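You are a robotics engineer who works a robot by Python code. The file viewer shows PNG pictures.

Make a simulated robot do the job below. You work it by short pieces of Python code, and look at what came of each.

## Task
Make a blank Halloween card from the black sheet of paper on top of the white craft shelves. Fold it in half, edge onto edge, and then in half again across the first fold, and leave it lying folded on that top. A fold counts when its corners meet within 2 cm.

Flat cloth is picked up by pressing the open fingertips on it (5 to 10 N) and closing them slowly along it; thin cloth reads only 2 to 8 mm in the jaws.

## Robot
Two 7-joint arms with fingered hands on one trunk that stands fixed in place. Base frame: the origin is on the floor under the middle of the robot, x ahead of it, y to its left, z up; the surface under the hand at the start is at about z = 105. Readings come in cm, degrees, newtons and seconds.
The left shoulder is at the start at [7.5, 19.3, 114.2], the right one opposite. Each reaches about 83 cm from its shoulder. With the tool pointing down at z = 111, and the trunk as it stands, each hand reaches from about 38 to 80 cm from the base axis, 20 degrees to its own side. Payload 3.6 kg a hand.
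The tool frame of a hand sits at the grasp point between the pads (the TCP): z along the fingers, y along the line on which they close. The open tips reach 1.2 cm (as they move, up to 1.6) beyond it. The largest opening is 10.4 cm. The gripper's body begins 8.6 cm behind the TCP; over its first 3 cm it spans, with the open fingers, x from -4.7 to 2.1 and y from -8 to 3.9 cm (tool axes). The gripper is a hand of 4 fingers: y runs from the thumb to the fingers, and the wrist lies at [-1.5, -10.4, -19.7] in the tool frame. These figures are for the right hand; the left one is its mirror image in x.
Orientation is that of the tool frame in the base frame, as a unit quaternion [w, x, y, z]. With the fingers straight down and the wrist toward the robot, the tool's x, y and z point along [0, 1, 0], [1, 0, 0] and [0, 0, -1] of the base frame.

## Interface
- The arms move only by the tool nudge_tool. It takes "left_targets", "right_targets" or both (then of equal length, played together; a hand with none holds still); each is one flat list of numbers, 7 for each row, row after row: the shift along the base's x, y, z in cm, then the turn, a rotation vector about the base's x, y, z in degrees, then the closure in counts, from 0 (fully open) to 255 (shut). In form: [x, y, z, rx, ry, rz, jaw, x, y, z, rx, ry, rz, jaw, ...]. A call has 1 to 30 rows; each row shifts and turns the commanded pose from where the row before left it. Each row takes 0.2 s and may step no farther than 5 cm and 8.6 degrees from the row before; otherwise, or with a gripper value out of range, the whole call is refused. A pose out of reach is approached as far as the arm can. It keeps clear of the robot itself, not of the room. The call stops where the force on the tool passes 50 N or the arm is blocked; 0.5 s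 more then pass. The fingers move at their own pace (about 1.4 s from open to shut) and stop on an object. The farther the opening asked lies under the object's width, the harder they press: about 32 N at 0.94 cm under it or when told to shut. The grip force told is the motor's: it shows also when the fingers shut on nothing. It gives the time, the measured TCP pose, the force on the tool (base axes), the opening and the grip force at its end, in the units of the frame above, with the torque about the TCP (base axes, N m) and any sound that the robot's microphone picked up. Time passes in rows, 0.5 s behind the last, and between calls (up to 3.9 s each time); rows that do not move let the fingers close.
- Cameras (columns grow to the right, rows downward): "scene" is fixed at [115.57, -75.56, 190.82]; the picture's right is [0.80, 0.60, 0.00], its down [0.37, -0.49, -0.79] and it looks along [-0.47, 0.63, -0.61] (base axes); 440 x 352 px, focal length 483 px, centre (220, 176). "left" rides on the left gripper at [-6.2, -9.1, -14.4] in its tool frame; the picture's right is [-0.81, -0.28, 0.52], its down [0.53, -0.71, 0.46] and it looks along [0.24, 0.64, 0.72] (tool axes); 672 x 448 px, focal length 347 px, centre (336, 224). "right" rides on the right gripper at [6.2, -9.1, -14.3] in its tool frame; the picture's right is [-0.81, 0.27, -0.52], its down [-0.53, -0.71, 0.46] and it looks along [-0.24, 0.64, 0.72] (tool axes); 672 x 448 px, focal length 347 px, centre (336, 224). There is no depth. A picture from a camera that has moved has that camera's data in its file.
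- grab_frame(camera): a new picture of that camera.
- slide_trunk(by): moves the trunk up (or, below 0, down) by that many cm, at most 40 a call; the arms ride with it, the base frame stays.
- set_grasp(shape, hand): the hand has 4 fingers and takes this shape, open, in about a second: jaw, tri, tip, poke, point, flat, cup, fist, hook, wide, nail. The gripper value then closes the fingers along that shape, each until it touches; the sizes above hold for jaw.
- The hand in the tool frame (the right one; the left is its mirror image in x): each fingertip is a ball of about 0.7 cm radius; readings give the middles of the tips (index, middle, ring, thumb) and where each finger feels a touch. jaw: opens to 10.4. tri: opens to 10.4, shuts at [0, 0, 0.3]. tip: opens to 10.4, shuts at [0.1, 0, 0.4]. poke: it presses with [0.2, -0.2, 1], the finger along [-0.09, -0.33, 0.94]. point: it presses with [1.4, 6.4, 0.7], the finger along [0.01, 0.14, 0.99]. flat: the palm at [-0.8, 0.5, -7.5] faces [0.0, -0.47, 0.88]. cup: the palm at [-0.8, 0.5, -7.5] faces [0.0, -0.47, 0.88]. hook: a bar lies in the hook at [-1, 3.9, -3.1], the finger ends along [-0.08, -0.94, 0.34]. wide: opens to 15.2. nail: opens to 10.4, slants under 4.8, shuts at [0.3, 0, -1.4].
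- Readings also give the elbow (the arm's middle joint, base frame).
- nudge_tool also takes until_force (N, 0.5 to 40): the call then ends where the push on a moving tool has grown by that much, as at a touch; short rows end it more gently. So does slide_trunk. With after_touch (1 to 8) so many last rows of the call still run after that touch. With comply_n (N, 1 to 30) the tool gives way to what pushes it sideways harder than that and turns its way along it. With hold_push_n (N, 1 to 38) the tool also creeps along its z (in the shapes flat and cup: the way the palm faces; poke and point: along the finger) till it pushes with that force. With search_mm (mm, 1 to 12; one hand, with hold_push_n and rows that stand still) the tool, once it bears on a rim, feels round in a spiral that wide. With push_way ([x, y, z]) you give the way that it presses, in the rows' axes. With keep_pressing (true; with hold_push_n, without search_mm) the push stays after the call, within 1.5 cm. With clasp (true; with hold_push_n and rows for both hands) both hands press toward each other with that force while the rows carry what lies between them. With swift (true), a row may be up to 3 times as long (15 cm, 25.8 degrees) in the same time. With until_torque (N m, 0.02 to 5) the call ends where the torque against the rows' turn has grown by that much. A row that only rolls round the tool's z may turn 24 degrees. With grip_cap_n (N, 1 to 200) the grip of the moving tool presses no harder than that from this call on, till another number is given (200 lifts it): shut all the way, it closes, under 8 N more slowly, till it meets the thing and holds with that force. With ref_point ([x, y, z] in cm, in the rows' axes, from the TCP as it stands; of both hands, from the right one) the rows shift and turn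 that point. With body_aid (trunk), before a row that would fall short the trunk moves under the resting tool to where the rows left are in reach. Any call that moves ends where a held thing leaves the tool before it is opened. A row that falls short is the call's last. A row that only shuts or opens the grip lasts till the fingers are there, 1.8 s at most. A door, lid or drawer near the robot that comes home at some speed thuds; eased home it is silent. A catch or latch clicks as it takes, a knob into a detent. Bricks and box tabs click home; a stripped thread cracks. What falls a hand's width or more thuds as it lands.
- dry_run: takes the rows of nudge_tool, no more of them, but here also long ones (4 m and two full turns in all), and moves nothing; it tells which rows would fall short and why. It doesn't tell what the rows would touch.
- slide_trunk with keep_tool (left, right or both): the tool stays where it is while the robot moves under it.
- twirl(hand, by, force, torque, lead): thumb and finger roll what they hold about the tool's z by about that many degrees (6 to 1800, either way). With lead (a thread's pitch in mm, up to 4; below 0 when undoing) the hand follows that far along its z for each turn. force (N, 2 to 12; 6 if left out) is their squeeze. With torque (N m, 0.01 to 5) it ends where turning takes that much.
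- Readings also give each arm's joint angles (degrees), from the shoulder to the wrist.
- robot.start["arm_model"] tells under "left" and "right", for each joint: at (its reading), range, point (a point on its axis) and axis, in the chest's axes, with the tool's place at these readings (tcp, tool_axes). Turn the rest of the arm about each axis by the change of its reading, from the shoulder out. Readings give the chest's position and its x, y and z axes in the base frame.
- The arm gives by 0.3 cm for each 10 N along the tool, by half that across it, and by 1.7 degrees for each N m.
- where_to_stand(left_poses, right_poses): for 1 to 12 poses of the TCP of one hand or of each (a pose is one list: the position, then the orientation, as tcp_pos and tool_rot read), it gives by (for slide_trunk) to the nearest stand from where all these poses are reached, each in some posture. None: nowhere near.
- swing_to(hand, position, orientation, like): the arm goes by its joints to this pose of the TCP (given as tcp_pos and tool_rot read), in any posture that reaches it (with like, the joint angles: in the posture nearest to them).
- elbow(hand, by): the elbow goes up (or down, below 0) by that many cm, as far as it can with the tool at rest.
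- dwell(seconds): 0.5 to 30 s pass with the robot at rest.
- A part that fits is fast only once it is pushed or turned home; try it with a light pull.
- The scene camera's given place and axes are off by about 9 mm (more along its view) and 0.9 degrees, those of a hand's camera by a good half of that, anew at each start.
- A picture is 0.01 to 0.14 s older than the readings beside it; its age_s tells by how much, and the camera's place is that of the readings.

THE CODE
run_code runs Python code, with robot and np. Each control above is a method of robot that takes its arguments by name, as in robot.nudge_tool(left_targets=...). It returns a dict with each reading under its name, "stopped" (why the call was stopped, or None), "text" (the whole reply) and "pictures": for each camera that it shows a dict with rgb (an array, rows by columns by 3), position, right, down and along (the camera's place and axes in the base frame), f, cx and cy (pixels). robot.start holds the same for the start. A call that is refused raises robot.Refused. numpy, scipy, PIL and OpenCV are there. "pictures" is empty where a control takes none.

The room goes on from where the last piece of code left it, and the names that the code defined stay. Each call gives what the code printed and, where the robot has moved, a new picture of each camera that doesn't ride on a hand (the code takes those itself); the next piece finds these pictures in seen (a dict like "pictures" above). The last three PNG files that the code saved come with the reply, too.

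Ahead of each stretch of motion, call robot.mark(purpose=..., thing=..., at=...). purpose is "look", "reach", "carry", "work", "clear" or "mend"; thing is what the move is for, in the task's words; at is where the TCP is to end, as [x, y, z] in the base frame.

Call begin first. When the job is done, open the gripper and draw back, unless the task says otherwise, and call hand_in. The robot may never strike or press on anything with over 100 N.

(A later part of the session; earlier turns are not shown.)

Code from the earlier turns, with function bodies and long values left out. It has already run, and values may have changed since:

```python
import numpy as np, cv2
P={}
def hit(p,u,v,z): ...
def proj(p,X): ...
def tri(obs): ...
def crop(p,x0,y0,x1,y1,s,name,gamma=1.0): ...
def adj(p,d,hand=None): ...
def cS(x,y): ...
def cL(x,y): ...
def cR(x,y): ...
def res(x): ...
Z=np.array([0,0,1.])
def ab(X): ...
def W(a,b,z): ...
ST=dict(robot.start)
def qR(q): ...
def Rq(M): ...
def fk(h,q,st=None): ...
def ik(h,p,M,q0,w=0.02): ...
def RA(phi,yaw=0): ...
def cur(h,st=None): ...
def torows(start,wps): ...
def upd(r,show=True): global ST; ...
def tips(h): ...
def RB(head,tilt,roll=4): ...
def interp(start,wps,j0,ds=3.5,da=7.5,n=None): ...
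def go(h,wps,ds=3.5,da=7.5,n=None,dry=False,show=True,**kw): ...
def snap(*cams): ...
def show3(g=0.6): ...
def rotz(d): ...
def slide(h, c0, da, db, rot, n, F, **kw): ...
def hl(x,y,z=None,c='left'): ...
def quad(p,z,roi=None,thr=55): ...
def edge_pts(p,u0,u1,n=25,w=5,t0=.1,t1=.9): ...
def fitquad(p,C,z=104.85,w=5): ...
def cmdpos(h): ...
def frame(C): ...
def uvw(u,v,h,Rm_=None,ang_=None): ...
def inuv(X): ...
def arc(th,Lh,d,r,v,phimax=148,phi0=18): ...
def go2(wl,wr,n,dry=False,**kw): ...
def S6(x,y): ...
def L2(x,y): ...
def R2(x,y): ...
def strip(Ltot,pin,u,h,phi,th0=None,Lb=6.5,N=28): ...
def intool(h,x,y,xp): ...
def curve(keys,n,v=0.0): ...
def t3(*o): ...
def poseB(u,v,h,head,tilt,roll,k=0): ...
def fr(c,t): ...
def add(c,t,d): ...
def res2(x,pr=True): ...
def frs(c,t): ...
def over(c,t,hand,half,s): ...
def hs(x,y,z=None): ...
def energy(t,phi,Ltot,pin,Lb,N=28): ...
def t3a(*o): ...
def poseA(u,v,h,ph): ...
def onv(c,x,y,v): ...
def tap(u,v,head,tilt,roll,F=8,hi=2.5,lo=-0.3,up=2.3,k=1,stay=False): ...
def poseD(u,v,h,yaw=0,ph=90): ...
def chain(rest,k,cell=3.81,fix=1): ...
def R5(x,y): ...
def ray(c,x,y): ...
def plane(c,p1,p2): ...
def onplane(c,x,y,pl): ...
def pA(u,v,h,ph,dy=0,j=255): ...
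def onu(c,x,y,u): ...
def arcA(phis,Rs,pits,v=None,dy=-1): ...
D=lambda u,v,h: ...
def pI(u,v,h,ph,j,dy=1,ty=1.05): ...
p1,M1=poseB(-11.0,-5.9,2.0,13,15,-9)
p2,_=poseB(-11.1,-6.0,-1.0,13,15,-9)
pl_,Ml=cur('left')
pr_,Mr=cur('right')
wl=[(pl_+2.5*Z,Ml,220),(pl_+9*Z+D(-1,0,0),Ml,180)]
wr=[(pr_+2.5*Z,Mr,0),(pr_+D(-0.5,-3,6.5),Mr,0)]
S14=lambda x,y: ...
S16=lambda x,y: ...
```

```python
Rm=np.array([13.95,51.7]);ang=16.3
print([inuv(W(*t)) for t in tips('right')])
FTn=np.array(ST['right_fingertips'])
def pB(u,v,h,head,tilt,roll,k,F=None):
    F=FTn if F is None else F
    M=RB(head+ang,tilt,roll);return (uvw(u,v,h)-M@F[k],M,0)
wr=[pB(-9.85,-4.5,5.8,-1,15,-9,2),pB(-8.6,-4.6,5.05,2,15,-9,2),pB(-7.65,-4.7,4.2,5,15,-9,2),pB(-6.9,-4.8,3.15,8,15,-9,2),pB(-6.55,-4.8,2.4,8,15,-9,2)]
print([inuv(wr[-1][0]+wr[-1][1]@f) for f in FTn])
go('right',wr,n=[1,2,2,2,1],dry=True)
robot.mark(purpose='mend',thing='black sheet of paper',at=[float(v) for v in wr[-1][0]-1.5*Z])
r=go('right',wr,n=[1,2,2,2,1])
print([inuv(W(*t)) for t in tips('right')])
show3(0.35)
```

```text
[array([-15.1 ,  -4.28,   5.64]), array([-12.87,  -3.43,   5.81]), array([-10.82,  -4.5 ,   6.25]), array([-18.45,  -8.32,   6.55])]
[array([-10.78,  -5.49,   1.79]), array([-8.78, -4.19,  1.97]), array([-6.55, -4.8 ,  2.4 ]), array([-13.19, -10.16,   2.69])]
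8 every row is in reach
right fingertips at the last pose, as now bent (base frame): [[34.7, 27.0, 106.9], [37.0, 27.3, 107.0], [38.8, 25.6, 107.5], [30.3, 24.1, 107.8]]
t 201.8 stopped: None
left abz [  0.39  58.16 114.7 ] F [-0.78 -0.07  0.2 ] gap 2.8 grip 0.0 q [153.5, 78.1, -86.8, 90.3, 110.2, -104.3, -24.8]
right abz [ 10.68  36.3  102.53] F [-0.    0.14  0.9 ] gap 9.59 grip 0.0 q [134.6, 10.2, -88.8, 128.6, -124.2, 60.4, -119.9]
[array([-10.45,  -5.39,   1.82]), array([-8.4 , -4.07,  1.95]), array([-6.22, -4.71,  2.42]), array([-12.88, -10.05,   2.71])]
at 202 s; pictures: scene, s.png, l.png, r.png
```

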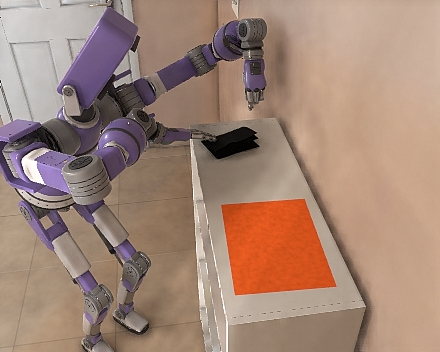

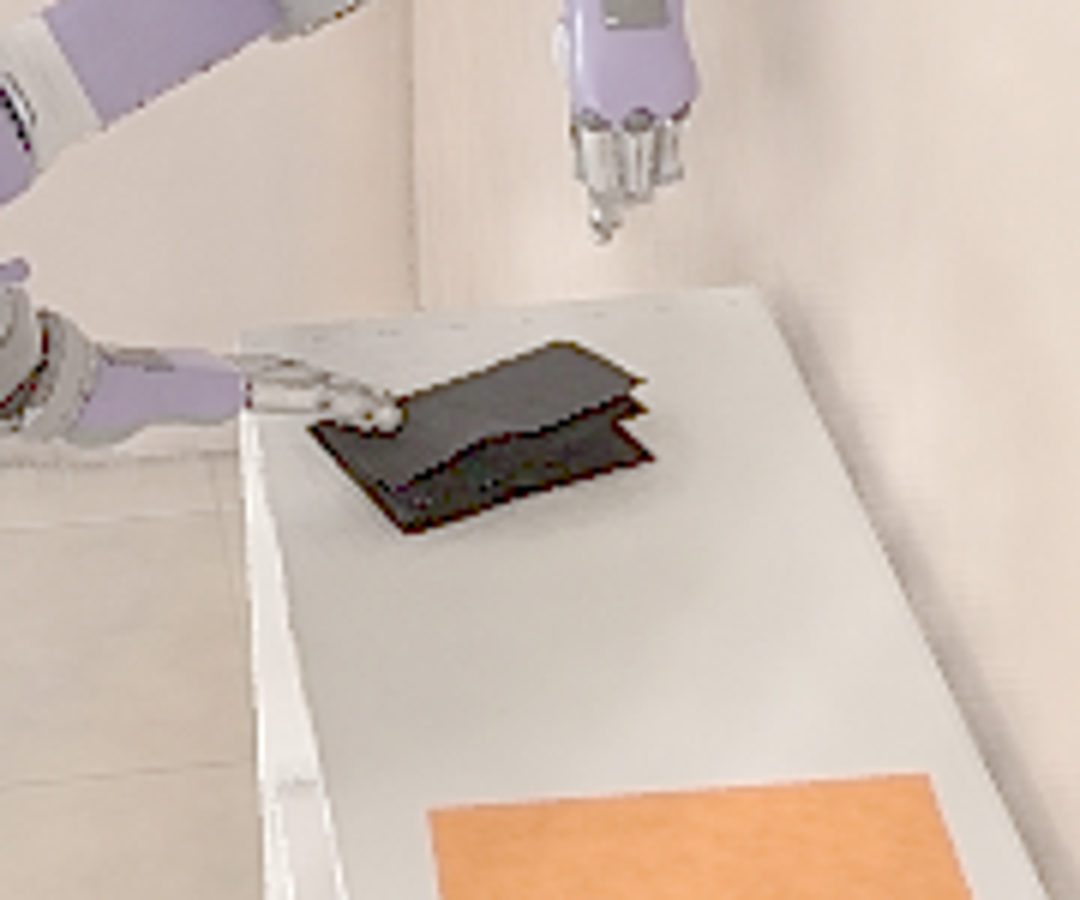

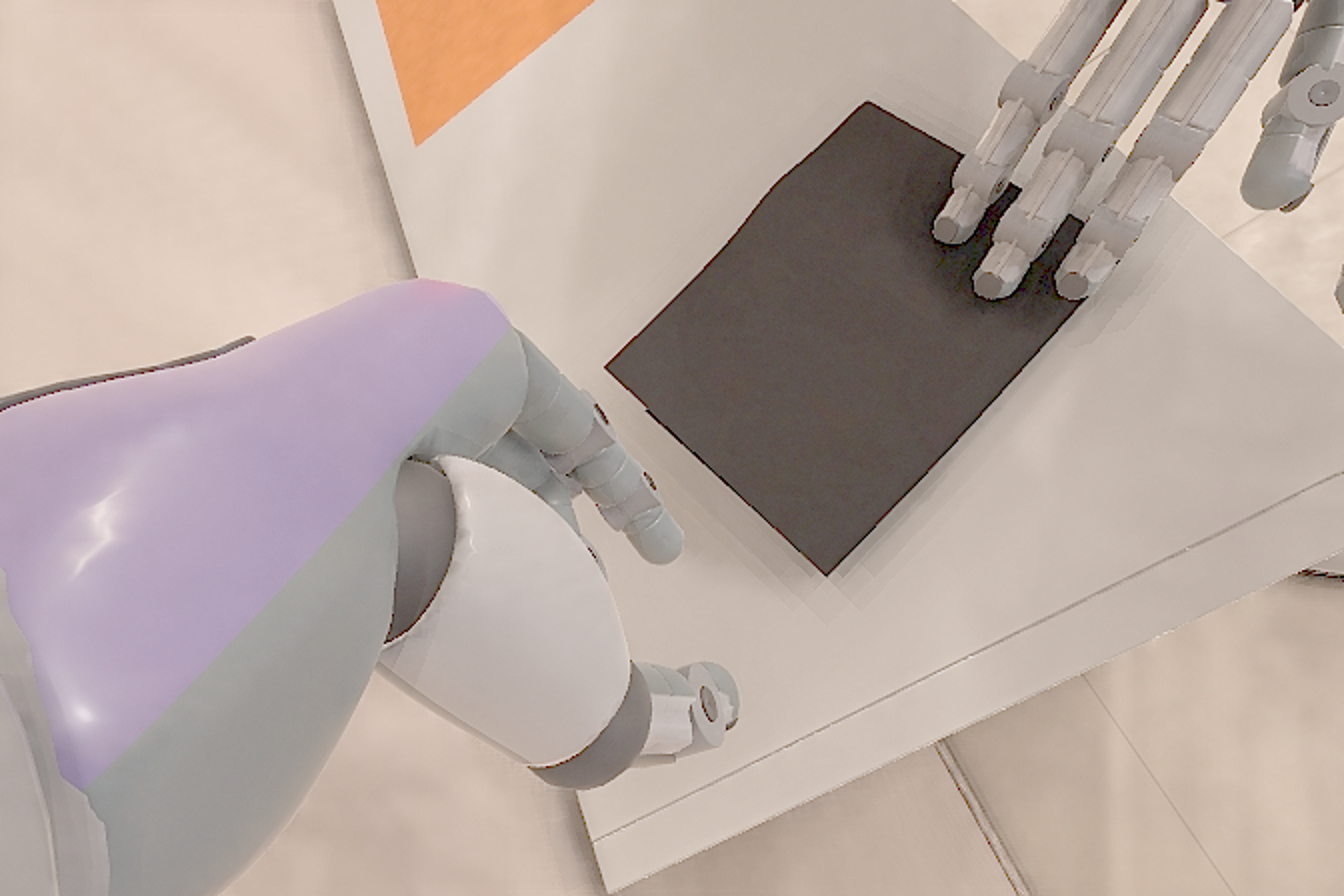

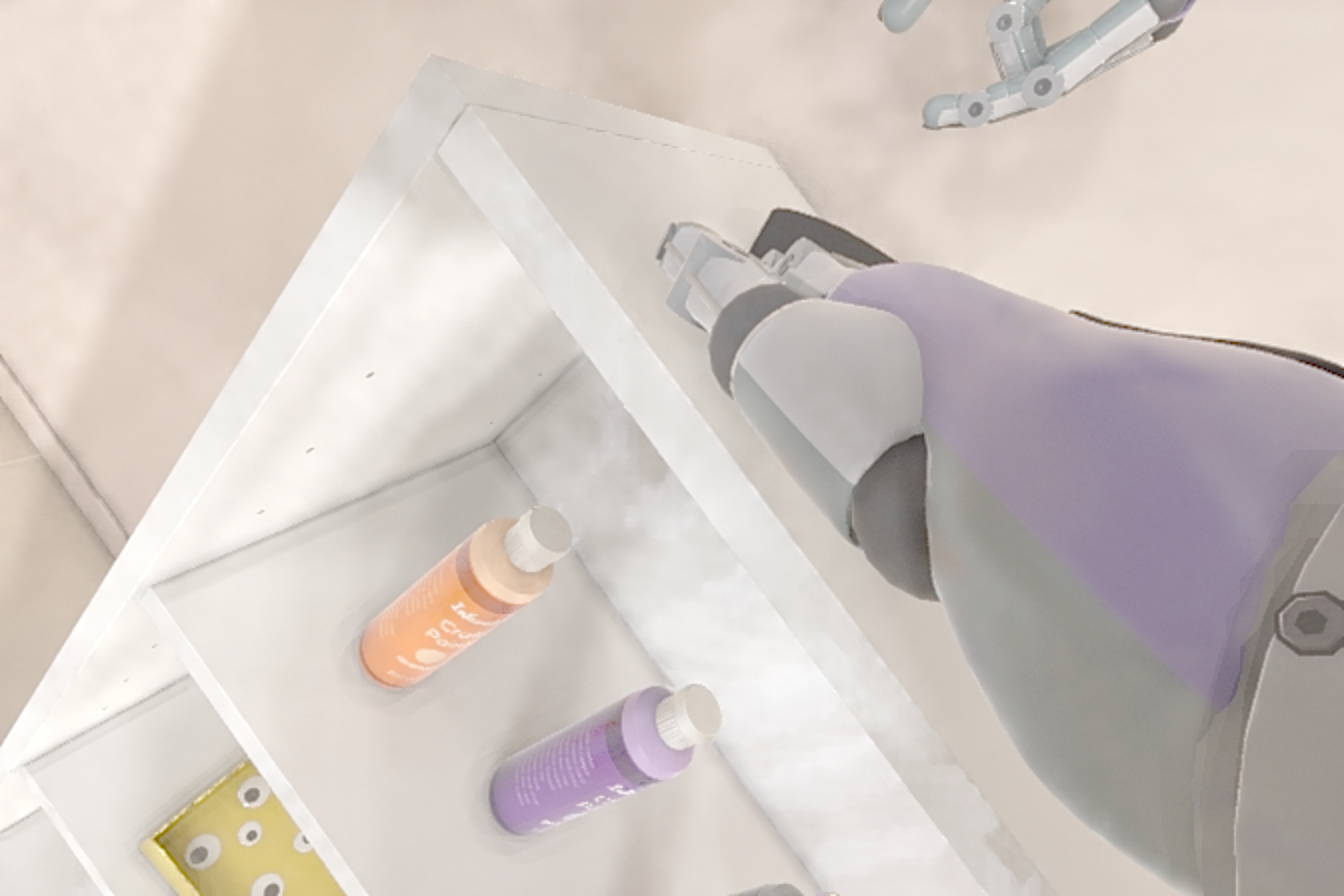

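```python
print('crease',[inuv(W(*hl(x,y,z))) for x,y,z in [(827,575,105.3),(950,448,105.3),(1083,302,105.3)]],inuv(W(*hs(310,428,105.3))),inuv(W(*hs(408,532,105.1))),inuv(W(*hs(655,459,105.1))))
D=lambda u,v,h:rotz(ang)@W(u,v,h)
p,M=cur('right')
r=go('right',[(p+D(0.25,-0.5,-2.4),M,0)],n=[7],until_force=10)
print([inuv(W(*t)) for t in tips('right')])
w=[pI(-10.6,4,7.0,103,215,dy=-11,ty=1.5),pI(-10.5,-1.6,3.4,103,215,dy=-6,ty=1.5)]
go('left',w,n=[2,3],dry=True)
robot.mark(purpose='work',thing='black sheet of paper',at=[float(v) for v in pI(-10.5,7,0.75,103,215,dy=-6,ty=1.5)[0]])
r=go('left',w,n=[2,3])
print([inuv(W(*t)) for t in tips('left')])
show3(0.35)
```

```text
crease [array([-10.89,   7.75,   0.3 ]), array([-10.88,   1.45,   0.3 ]), array([-10.65,  -5.26,   0.3 ])] [-10.16  -7.5    0.3 ] [ 0.48 -6.66  0.1 ] [0.06 7.83 0.1 ]
t 204.9 stopped: None
left abz [  0.4   58.1  114.72] F [-1.06  0.35  0.2 ] gap 2.8 grip 0.0 q [153.5, 78.1, -86.8, 90.3, 110.2, -104.3, -24.8]
right abz [ 10.9   35.86 100.74] F [-1.06  0.78 10.1 ] gap 0.0 grip 0.1 q [131.2, 11.4, -91.1, 130.9, -131.0, 60.3, -117.6]
[array([-10.46,  -5.85,   0.69]), array([-8.24, -4.56,  0.79]), array([-6.17, -5.24,  1.15]), array([-12.75, -10.7 ,   1.09])]
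5 every row is in reach
left fingertips at the last pose, as now bent (base frame): [[37.0, 30.0, 108.4], [36.4, 31.6, 113.9], [37.2, 32.9, 114.8], [33.4, 32.5, 109.5]]
t 206.7 stopped: None
left abz [  2.83  47.19 109.3 ] F [0.21 0.92 0.  ] gap 1.45 grip 0.1 q [150.3, 87.6, -84.7, 123.2, 109.7, -94.1, 5.9]
right abz [ 10.99  35.98 100.91] F [-0.78  2.33 13.9 ] gap 0.0 grip 0.0 q [131.0, 11.6, -90.9, 131.2, -131.7, 60.3, -117.2]
[array([-10.58,  -1.41,   3.59]), array([-11.15,  -0.4 ,   9.06]), array([-11.19,   1.25,   9.83]), array([-13.43,  -1.05,   4.3 ])]
at 207 s; pictures: scene, s.png, l.png, r.png
```

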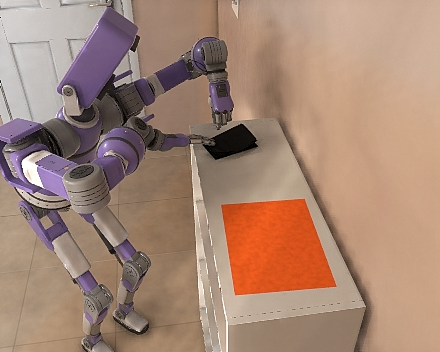

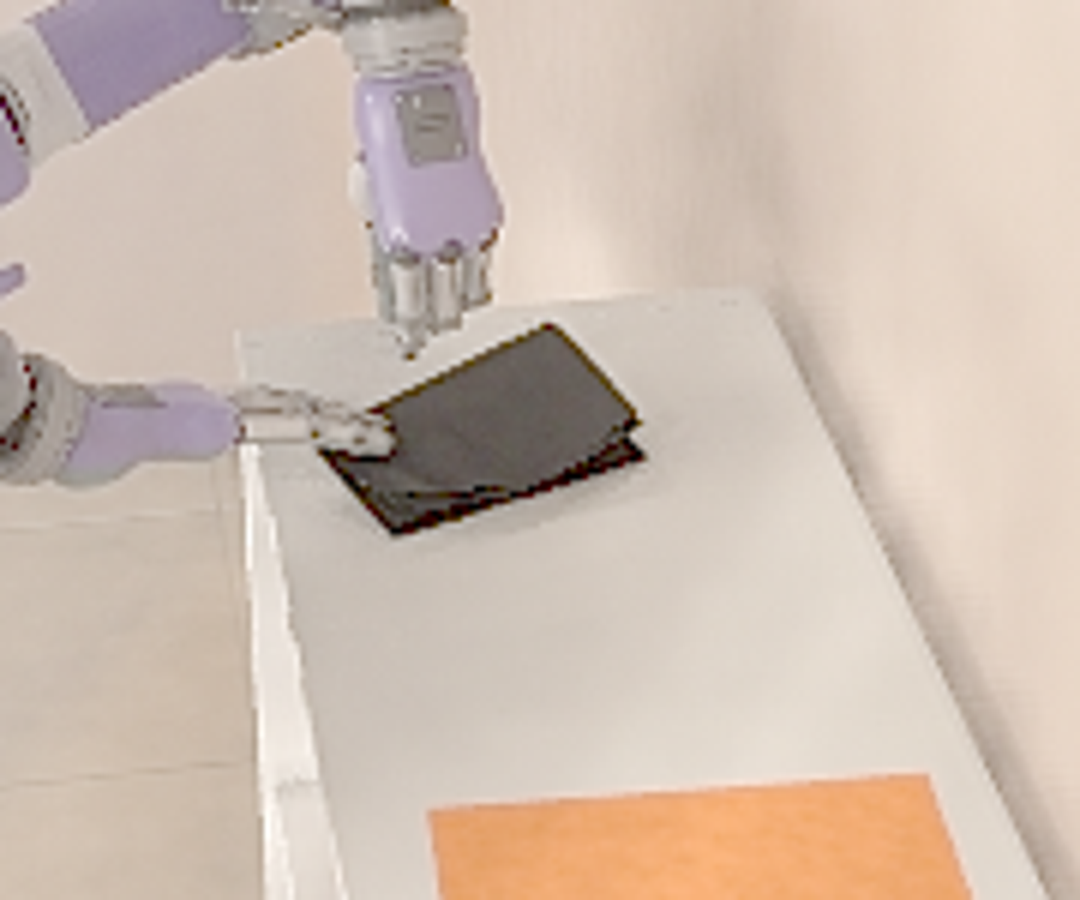

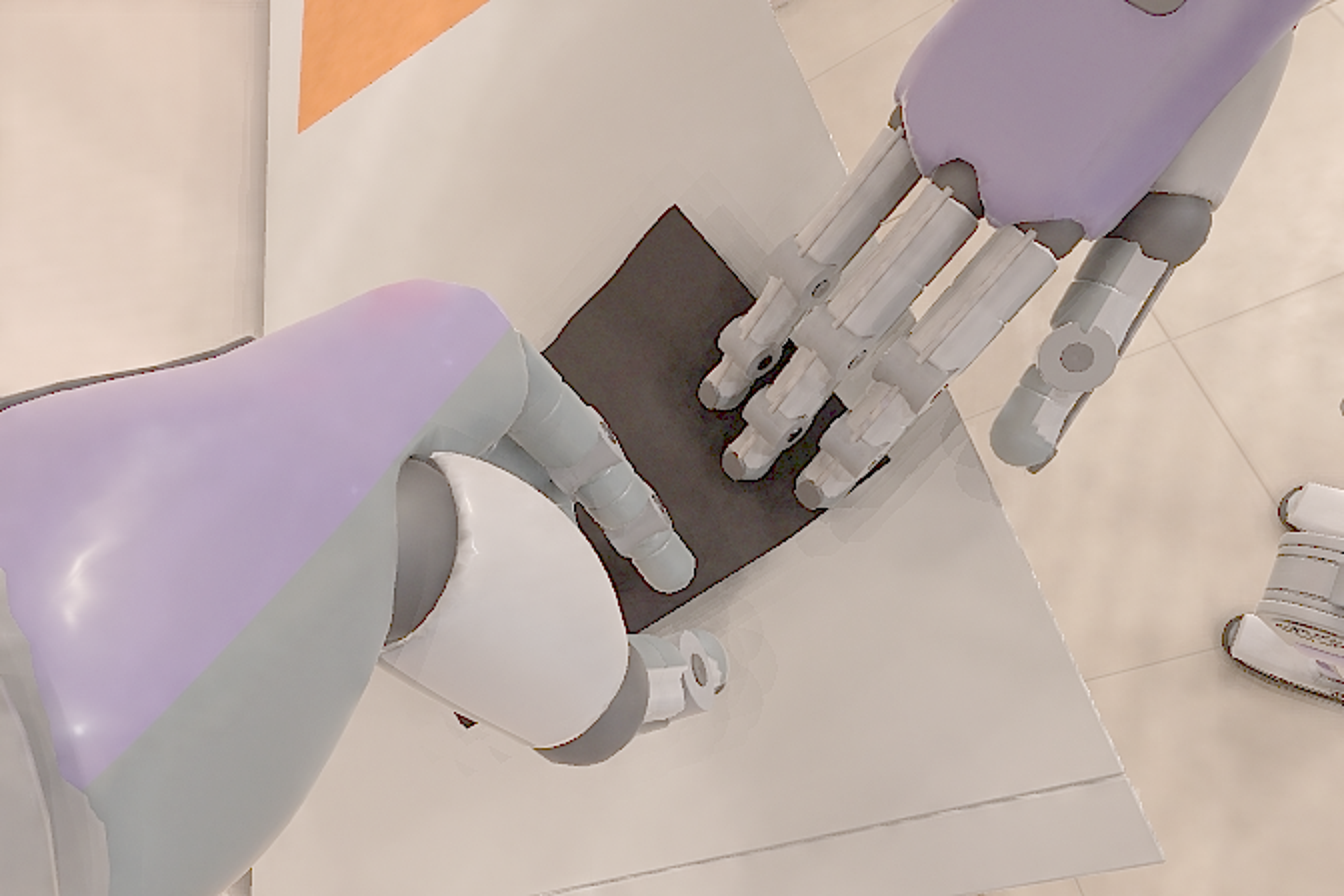

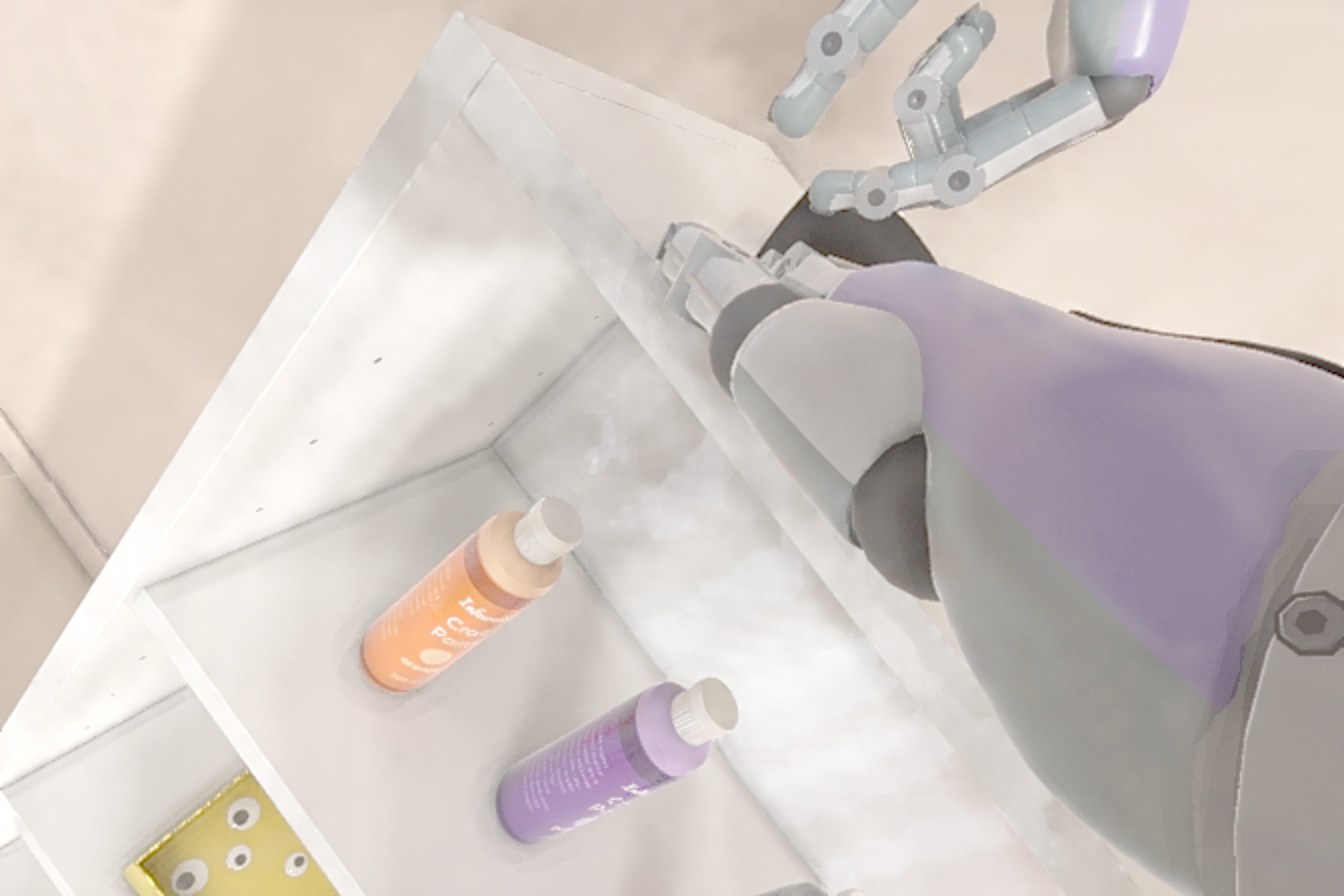

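```python
print('crease',[inuv(W(*hl(x,y,z))) for x,y,z in [(890,459,105.15),(828,510,105.15),(725,575,105.4),(640,632,105.8)]],t3(L2(470,727),S6(548,323)))
print('base',inuv(W(*hs(395,534,105.1))),inuv(W(*hs(646,459,105.1))),inuv(W(*hs(321,452,105.1))),'flap near',t3(L2(675,206),S6(392,497)))
crop(P['scene'],195,115,270,165,16,'s.png',0.3)
```

```text
crease [array([-10.79,  -7.62,   0.15]), array([-10.93,  -5.28,   0.15]), array([-10.75,  -1.6 ,   0.4 ]), array([-10.75,   1.57,   0.8 ])] (array([-10.69,   6.97,   2.76]), [array([ 0.9, -0.4]), array([ 0.1, -0.1])])
base [ 0.35 -7.33  0.1 ] [-0.14  7.4   0.1 ] [-8.09 -7.77  0.1 ] flap near (array([ 0.26, -7.41,  2.36]), [array([ 0.3, -0.1]), array([ 0., -0.])])
at 207 s; pictures: s.png
```

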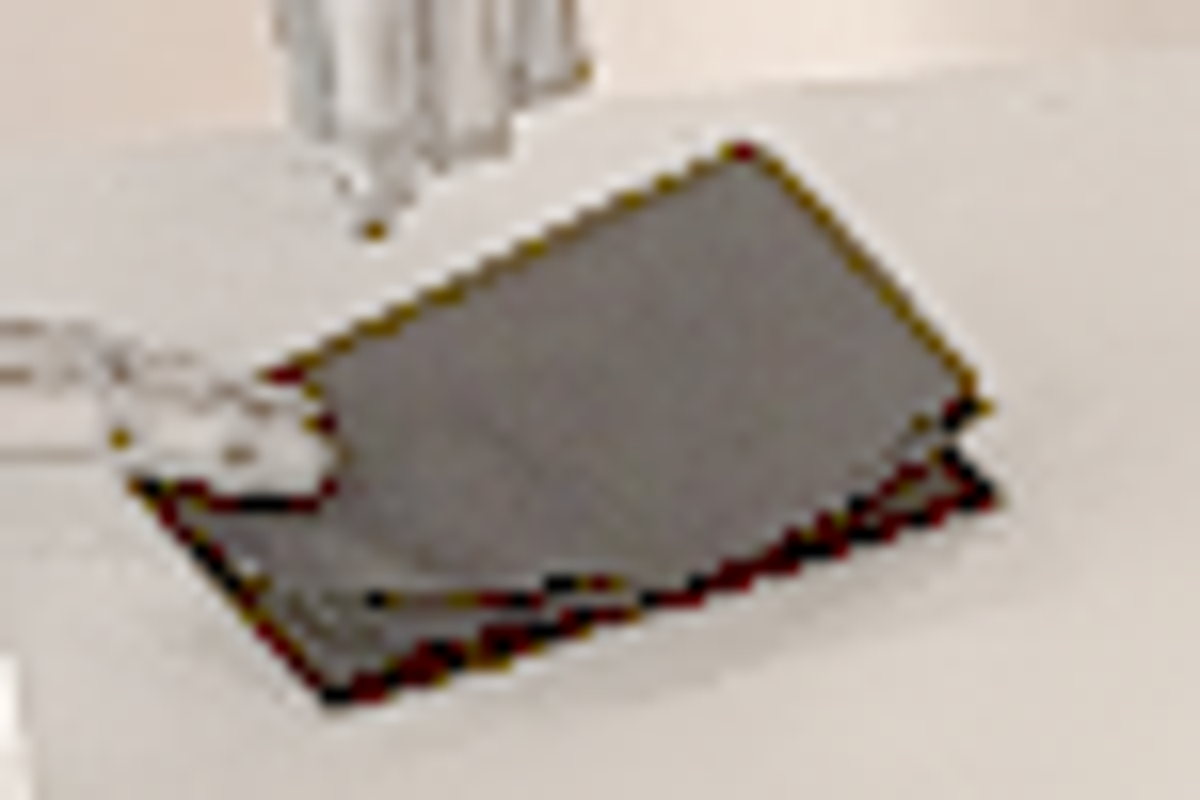

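```python
ti=np.array(ST['left_fingertips'][0])
def pIx(u,v,h,ph=103,dy=-6,j=215):
    M=RA(ph,ang+dy);return (uvw(u,v,h)-M@ti,M,j)
r=go('left',[pIx(-10.2,-3.2,1.9),pIx(-10.2,-3.3,0.1)],n=[2,5],until_force=5)
print([inuv(W(*t)) for t in tips('left')])
p,M=cur('left');i0=inuv(W(*tips('left')[0]))
r=go('left',[(p,M,215),(p+D(-10.35-i0[0],1.5-i0[1],0),M,215)],n=[2,9],hold_push_n=8,push_way=[0,0,-1])
print([inuv(W(*t)) for t in tips('left')],[inuv(W(*t)) for t in tips('right')])
show3(0.35)
```

```text
t 209.2 stopped: stopped in row 7 (left hand): the force on the tool changed by as much as was asked; the commanded pose now lies on the row's line, as far along as the tool got
left abz [  3.86  45.38 106.54] F [-0.14 -0.85  2.  ] gap 1.81 grip 0.0 q [147.1, 88.6, -85.5, 129.2, 107.4, -89.6, 9.5]
right abz [ 10.89  36.06 101.28] F [-1.13 -0.42  6.1 ] gap 9.58 grip 0.0 q [130.5, 12.2, -90.5, 131.8, -133.2, 60.2, -116.5]
[array([-10.21,  -3.46,   0.96]), array([-10.69,  -2.33,   6.17]), array([-10.7 ,  -0.79,   7.08]), array([-13.05,  -2.98,   1.61])]
t 211.9 stopped: None
left abz [  2.38  50.05 106.73] F [ 1.56 -1.13  6.9 ] gap 1.58 grip 0.1 q [144.7, 89.8, -85.3, 120.3, 106.2, -90.5, -0.7]
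right abz [ 10.99  35.99 101.11] F [-0.28  0.28  1.6 ] gap 0.0 grip 0.1 q [130.9, 11.8, -90.7, 131.4, -132.1, 60.3, -117.0]
[array([-10.1 ,   1.45,   0.96]), array([-10.83,   2.57,   6.36]), array([-10.84,   4.11,   7.27]), array([-13.17,   1.92,   1.79])] [array([-10.19,  -6.04,   0.69]), array([-8.27, -4.71,  0.74]), array([-6.01, -5.25,  1.55]), array([-12.6 , -10.71,   1.55])]
at 212 s; pictures: scene, s.png, l.png, r.png
```

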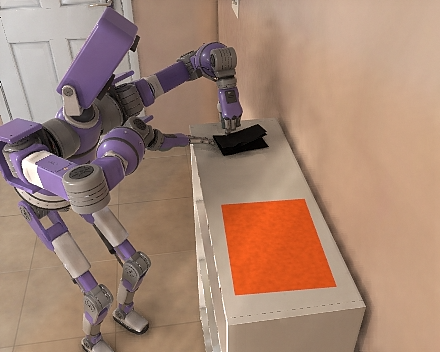

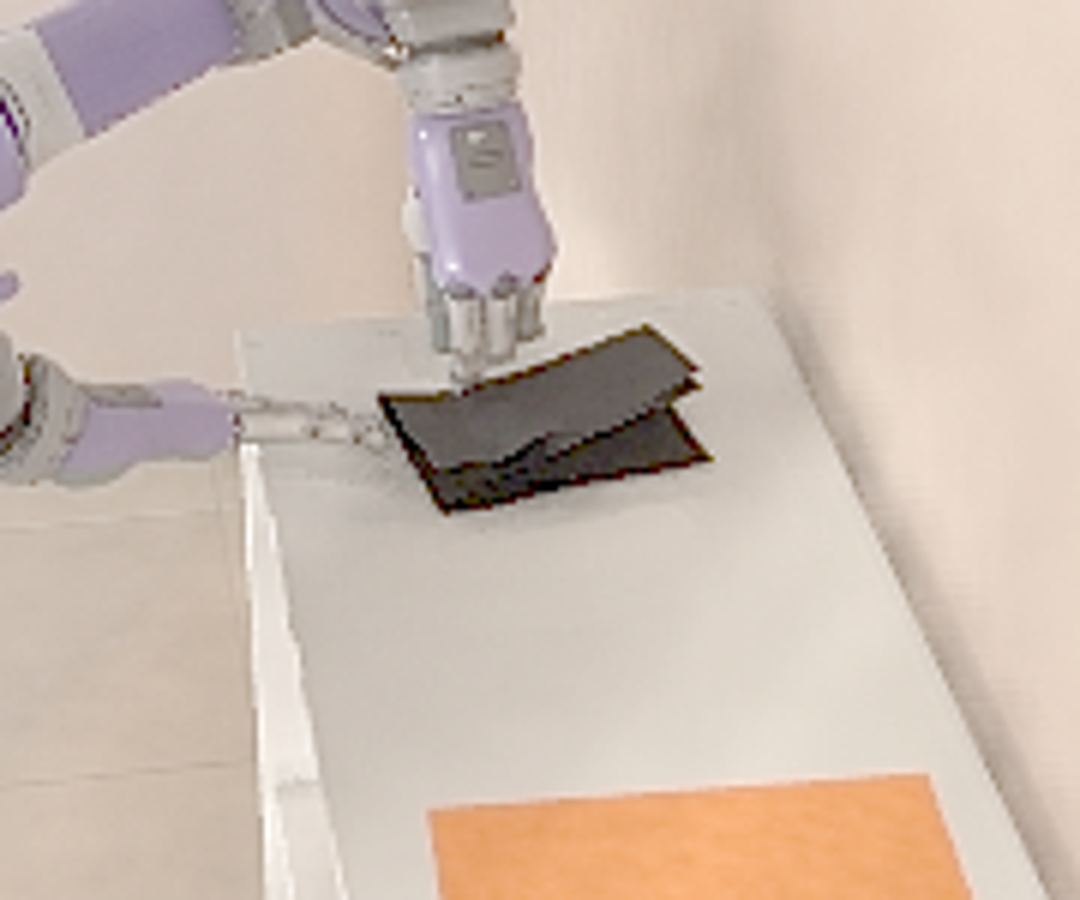

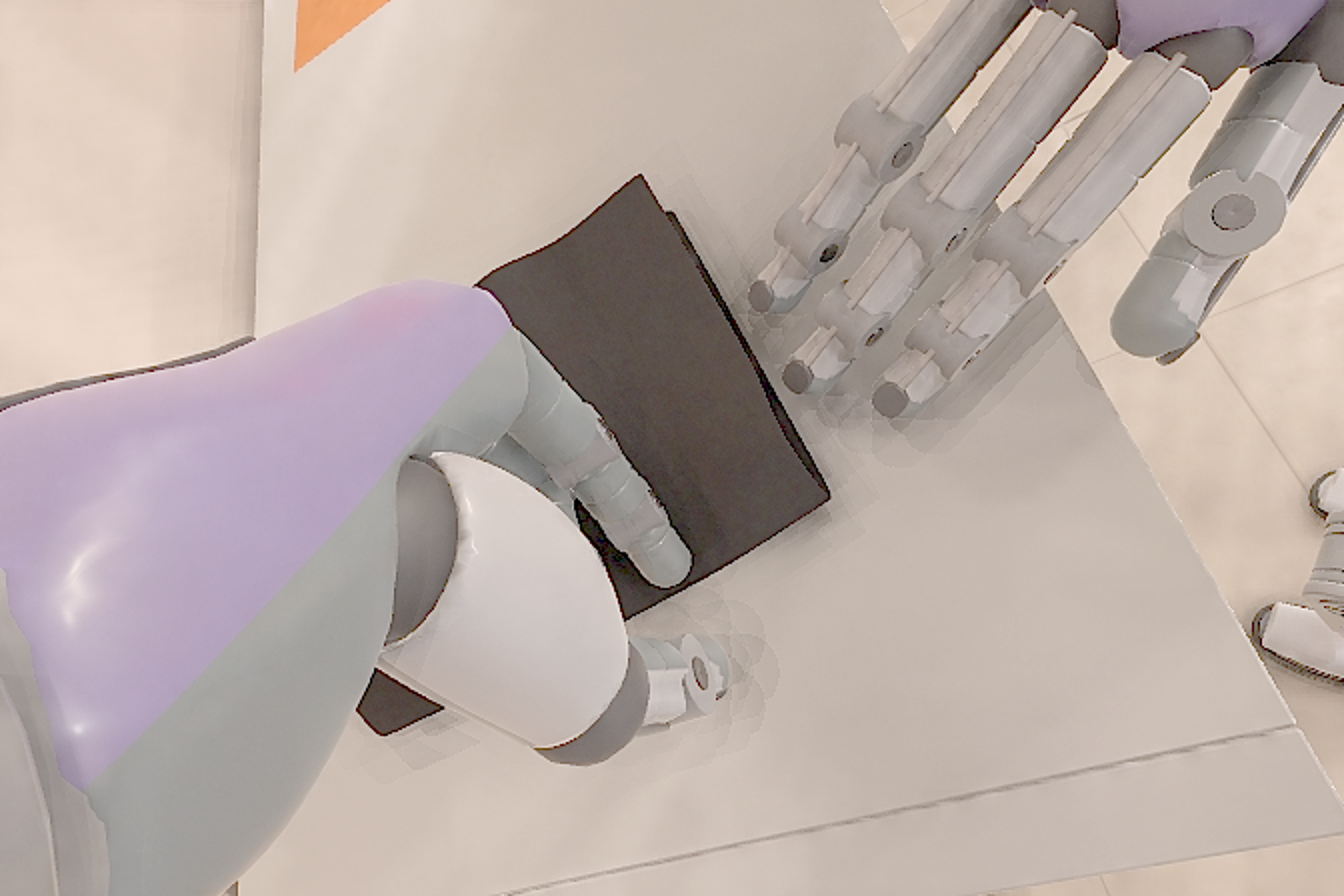

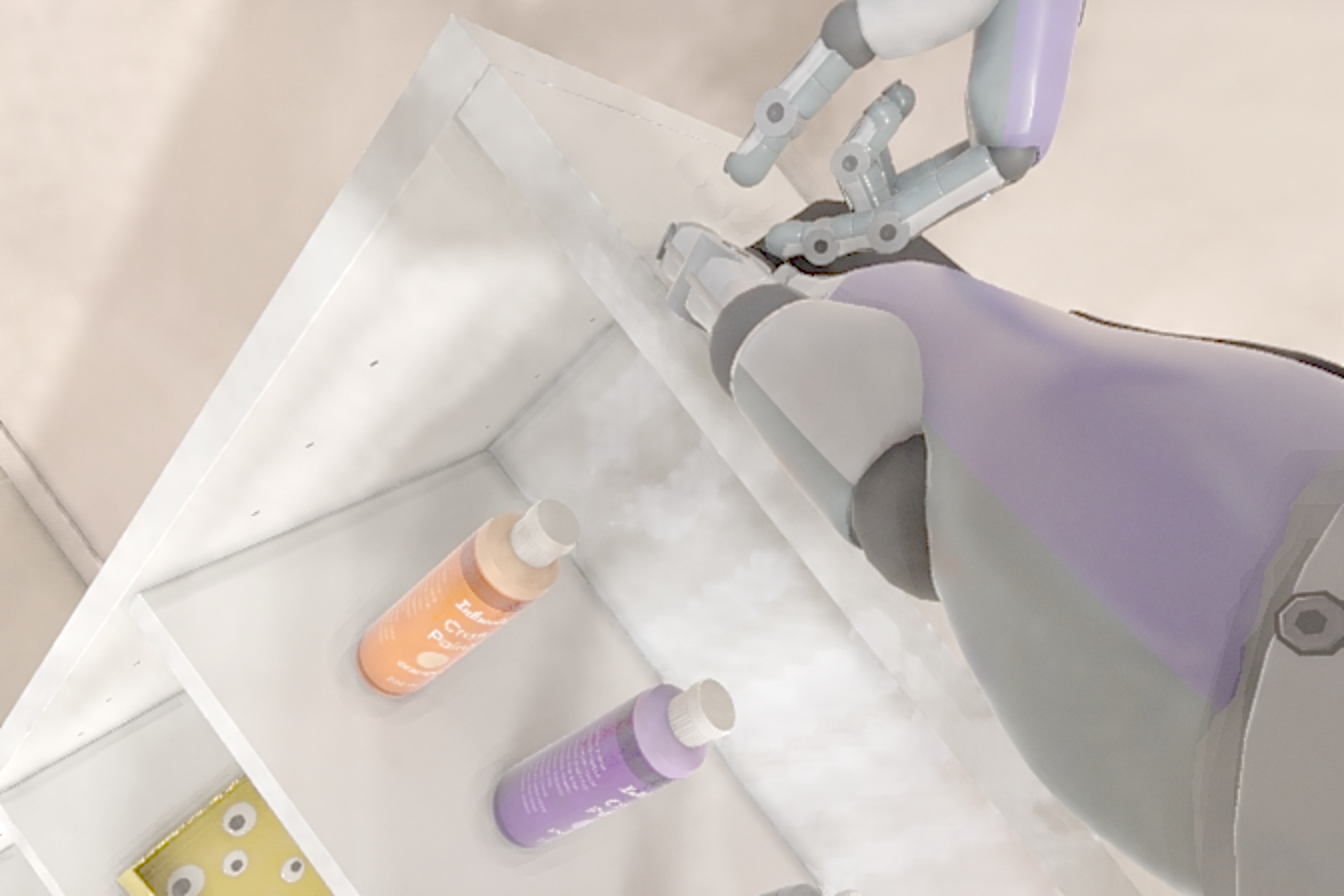

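```python
b1,b2=hs(445,514,105.1),hs(712,458,105.05);print(b1,b2)
cn=t3a(L2(831,497),S6(380,397));cf=t3a(L2(385,736),S6(648,325));print(cn,cf)
print([hl(x,y,z) for x,y,z in [(760,543,105.5),(690,586,105.15),(625,620,105.2)]],tips('left')[0])
print(ST['text'])
```

```text
[ 15.01  47.54 105.1 ] [ 12.13  62.23 105.05]
(array([  3.9 ,  45.82, 105.32]), [array([ 1.4, -0.4]), array([ 0.2, -0.1])]) (array([  1.45,  60.84, 106.62]), [array([-5.3,  2.5]), array([-0.6,  0.7])])
[array([  3.36,  48.02, 105.5 ]), array([  3.01,  50.39, 105.15]), array([  2.71,  52.55, 105.2 ])] [  3.85  50.26 105.96]
time: 211.9
left_tcp_pos: [37.07, 33.71, 106.73]
left_tool_rot: [-0.097, 0.881, 0.46, -0.051]
left_contact_force: [0.3, -1.9, 6.9]
left_ft_torque: [-0.11, -0.08, -0.01]
left_finger_gap: 1.58
left_grip_force: 0.1
left_shape: tip
left_fingertips: [[-0.05, 1.62, 0.43], [0.98, -0.38, -4.66], [2.51, -0.75, -5.51], [0.08, -1.59, 0.29]]
left_joint angles: [144.7, 89.8, -85.3, 120.3, 106.2, -90.5, -0.7]
left_elbow: [10.25, 50.6, 115.31]
right_tcp_pos: [33.22, 17.68, 101.11]
right_tool_rot: [0.099, 0.172, 0.972, 0.123]
right_contact_force: [0.0, 0.4, 1.6]
right_ft_torque: [0.09, -0.02, 0.02]
right_finger_gap: 0.0
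right_grip_force: 0.1
right_shape: flat
right_fingertips: [[1.15, 9.51, -2.27], [-0.91, 10.47, -1.72], [-3.18, 9.81, -2.4], [3.98, 5.72, -4.71]]
right_touch: [[1.22, 9.37, -1.7], [-0.85, 10.3, -1.12], -, -]
right_joint angles: [130.9, 11.8, -90.7, 131.4, -132.1, 60.3, -117.0]
right_elbow: [38.02, -22.89, 119.38]
left joints allow a turn about the tool's z of: [110.0, -80.0]
trunk travel left (down, up): [-37.2, 16.4]
chest position: [5.74, -0.19, 114.92]
chest axes: [[0.8641, 0.0002, -0.5034], [0.0, 1.0, 0.0005], [0.5034, -0.0004, 0.8641]]
stops so far: 1, the hardest at 93 N
at 212 s; pictures: none, as the robot has not moved
```

```python
Rm=np.array([13.6,54.9]);ang=10.3
p,M=cur('right')
wr=[(p+2.6*Z,M,0),pB(-10.4,-6.6,2.7,8,15,-9,0),pB(-10.45,-6.6,1.6,8,15,-9,0)]
wd=[pB(-10.45,-6.6,-0.8,8,15,-9,0)]
go('right',wr+wd,n=[2,2,1,3],dry=True)
robot.mark(purpose='mend',thing='black sheet of paper',at=[float(v) for v in wd[0][0]+1.0*Z])
r=go('right',wr,n=[2,2,1],show=False)
r=go('right',wd,n=[7],until_force=6)
r=upd(robot.nudge_tool(right_targets=[0,0,0,0,0,0,0]*4,hold_push_n=22,push_way=[0,0,-1],keep_pressing=True))
print([inuv(W(*t)) for t in tips('left')],[inuv(W(*t)) for t in tips('right')])
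show3(0.35)
```

```text
8 every row is in reach
right fingertips at the last pose, as now bent (base frame): [[36.2, 29.7, 103.9], [38.5, 29.6, 103.8], [40.1, 28.0, 104.7], [31.5, 27.3, 104.9]]
t 215.7 stopped: stopped in row 4 (right hand): the force on the tool changed by as much as was asked; the commanded pose now lies on the row's line, as far along as the tool got
left abz [  2.35  50.13 106.78] F [-0.42 -0.14  3.1 ] gap 1.73 grip 0.2 q [144.7, 89.7, -85.1, 120.2, 106.1, -90.6, -0.7]
right abz [  8.94  38.91 101.71] F [ 0.57 -0.42  0.3 ] gap 9.59 grip 0.1 q [133.7, 2.5, -89.9, 122.9, -128.3, 65.8, -113.0]
t 217.0 stopped: None
left abz [  2.35  50.1  106.76] F [-0.57  1.56  1.6 ] gap 1.6 grip 0.1 q [144.6, 89.7, -85.2, 120.2, 106.0, -90.5, -0.7]
right abz [  8.92  39.1  100.65] F [ 1.34 -1.06 11.7 ] gap 0.0 grip 0.1 q [131.8, 2.8, -91.5, 124.0, -132.9, 65.2, -111.6]
[array([-10.39,  -2.73,   0.98]), array([-11.27,  -1.75,   6.39]), array([-11.44,  -0.22,   7.31]), array([-13.54,  -2.64,   1.83])] [array([-10.48,  -6.2 ,   0.76]), array([-8.44, -4.86,  0.87]), array([-6.26, -5.63,  0.98]), array([-12.82, -11.13,   1.02])]
at 217 s; pictures: scene, s.png, l.png, r.png
```

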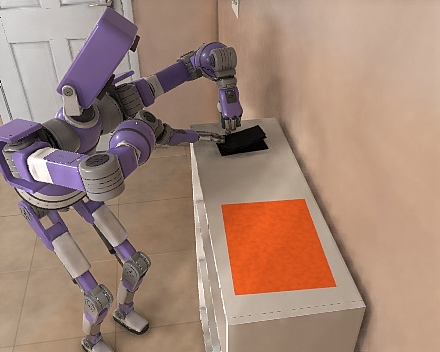

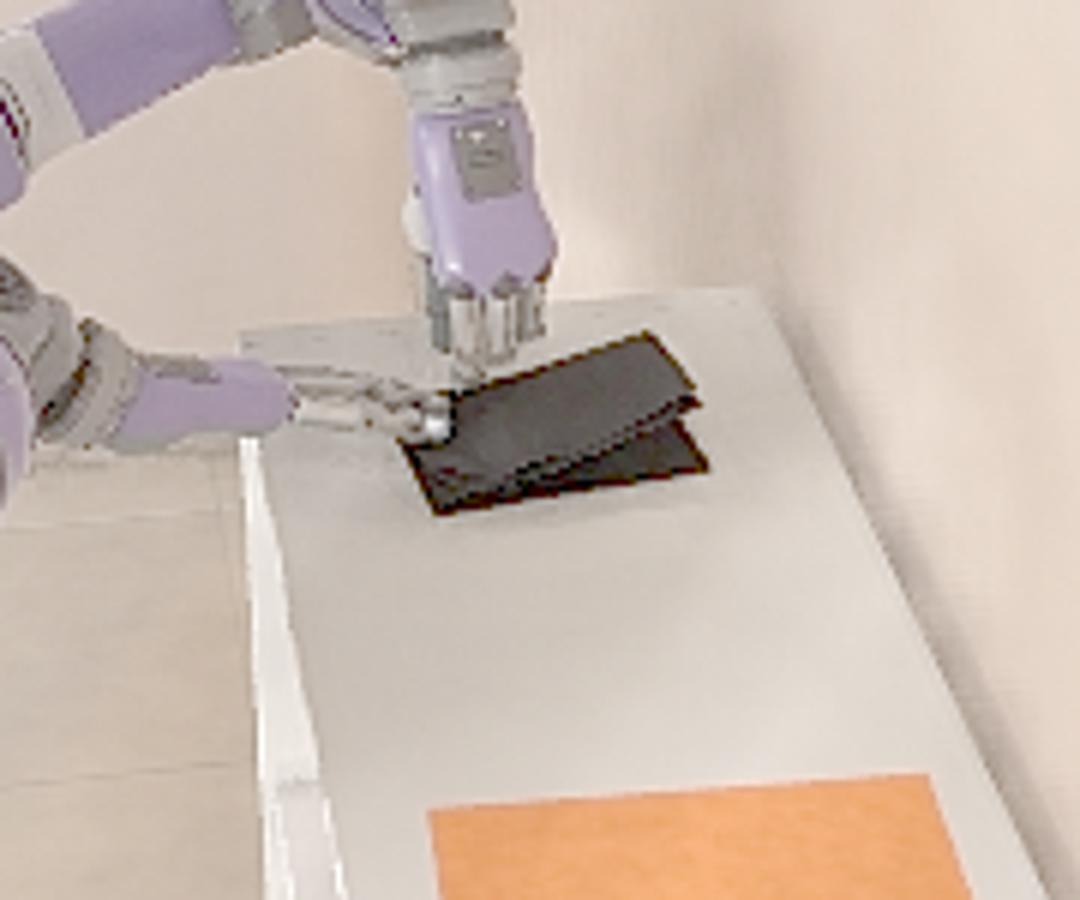

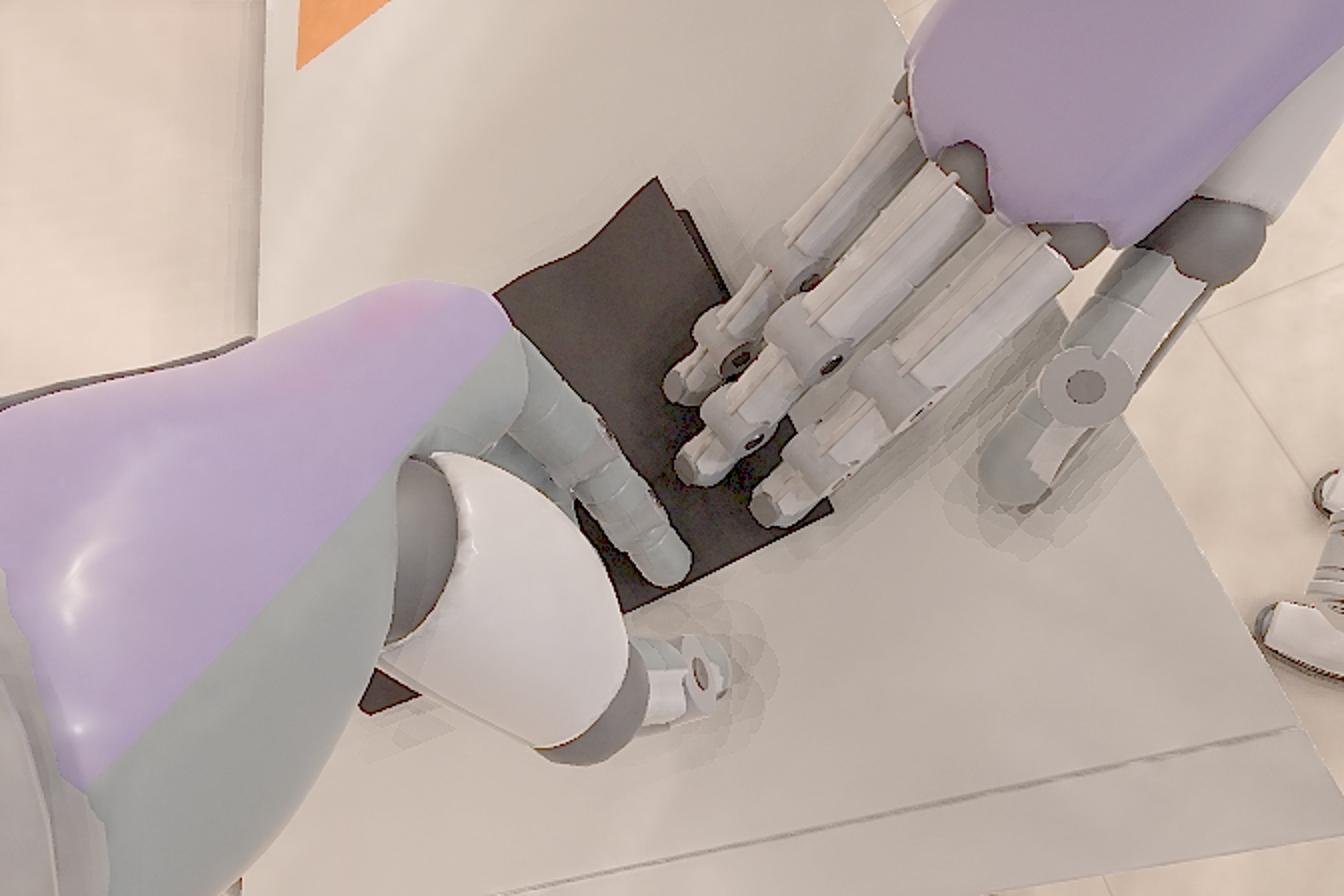

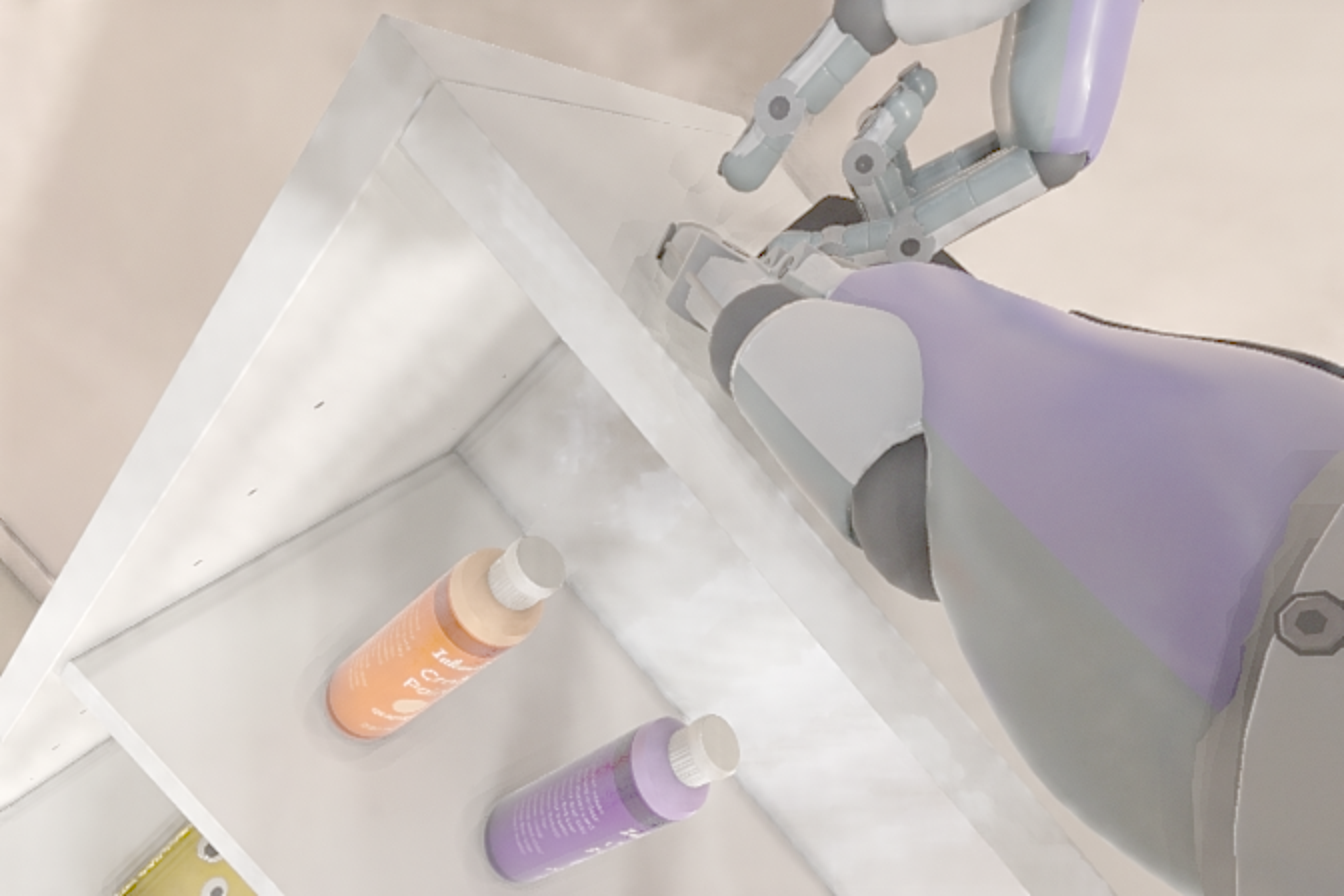

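```python
cs=[inuv(W(*hl(x,y,z))) for x,y,z in [(834,510,105.15),(690,584,105.15),(625,612,105.2)]];print(cs,t3(L2(370,715),S6(648,333)),inuv(W(*hs(437,515,105.1))),inuv(W(*hs(709,468,105.05))))
p,M=cur('left');i0=inuv(W(*tips('left')[0]))
robot.mark(purpose='work',thing='black sheet of paper',at=[float(v) for v in p+D(0.4,9.7,0)])
r=go('left',[(p,M,215),(p+D(0.15,4.6,0),M,215)],n=[4,9],hold_push_n=7,push_way=[0,0,-1])
print([inuv(W(*t)) for t in tips('left')],[inuv(W(*t)) for t in tips('right')])
show3(0.35)
```

```text
[array([-11.42,  -6.91,   0.15]), array([-11.17,  -2.47,   0.15]), array([-10.92,  -0.35,   0.2 ])] (array([-10.18,   7.92,   1.81]), [array([-0.1,  0. ]), array([-0., -0.])]) [ 0.02 -7.91  0.1 ] [0.67 6.95 0.05]
t 220.4 stopped: None
left abz [  1.65  54.39 106.5 ] F [-2.76 -4.17  9.1 ] gap 1.58 grip 0.0 q [142.1, 88.3, -85.4, 110.8, 105.0, -90.3, -9.0]
right abz [  8.73  39.33 100.7 ] F [-1.2   7.28 22.6 ] gap 0.0 grip 0.2 q [130.8, 2.9, -91.8, 124.6, -136.2, 65.4, -109.8]
[array([-10.52,   1.68,   0.77]), array([-11.21,   2.62,   6.13]), array([-11.38,   4.15,   7.04]), array([-13.46,   1.72,   1.56])] [array([-10.7 ,  -6.32,   0.71]), array([-8.43, -4.93,  0.77]), array([-6.2 , -5.7 ,  1.32]), array([-12.93, -11.02,   1.21])]
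at 220 s; pictures: scene, s.png, l.png, r.png
```

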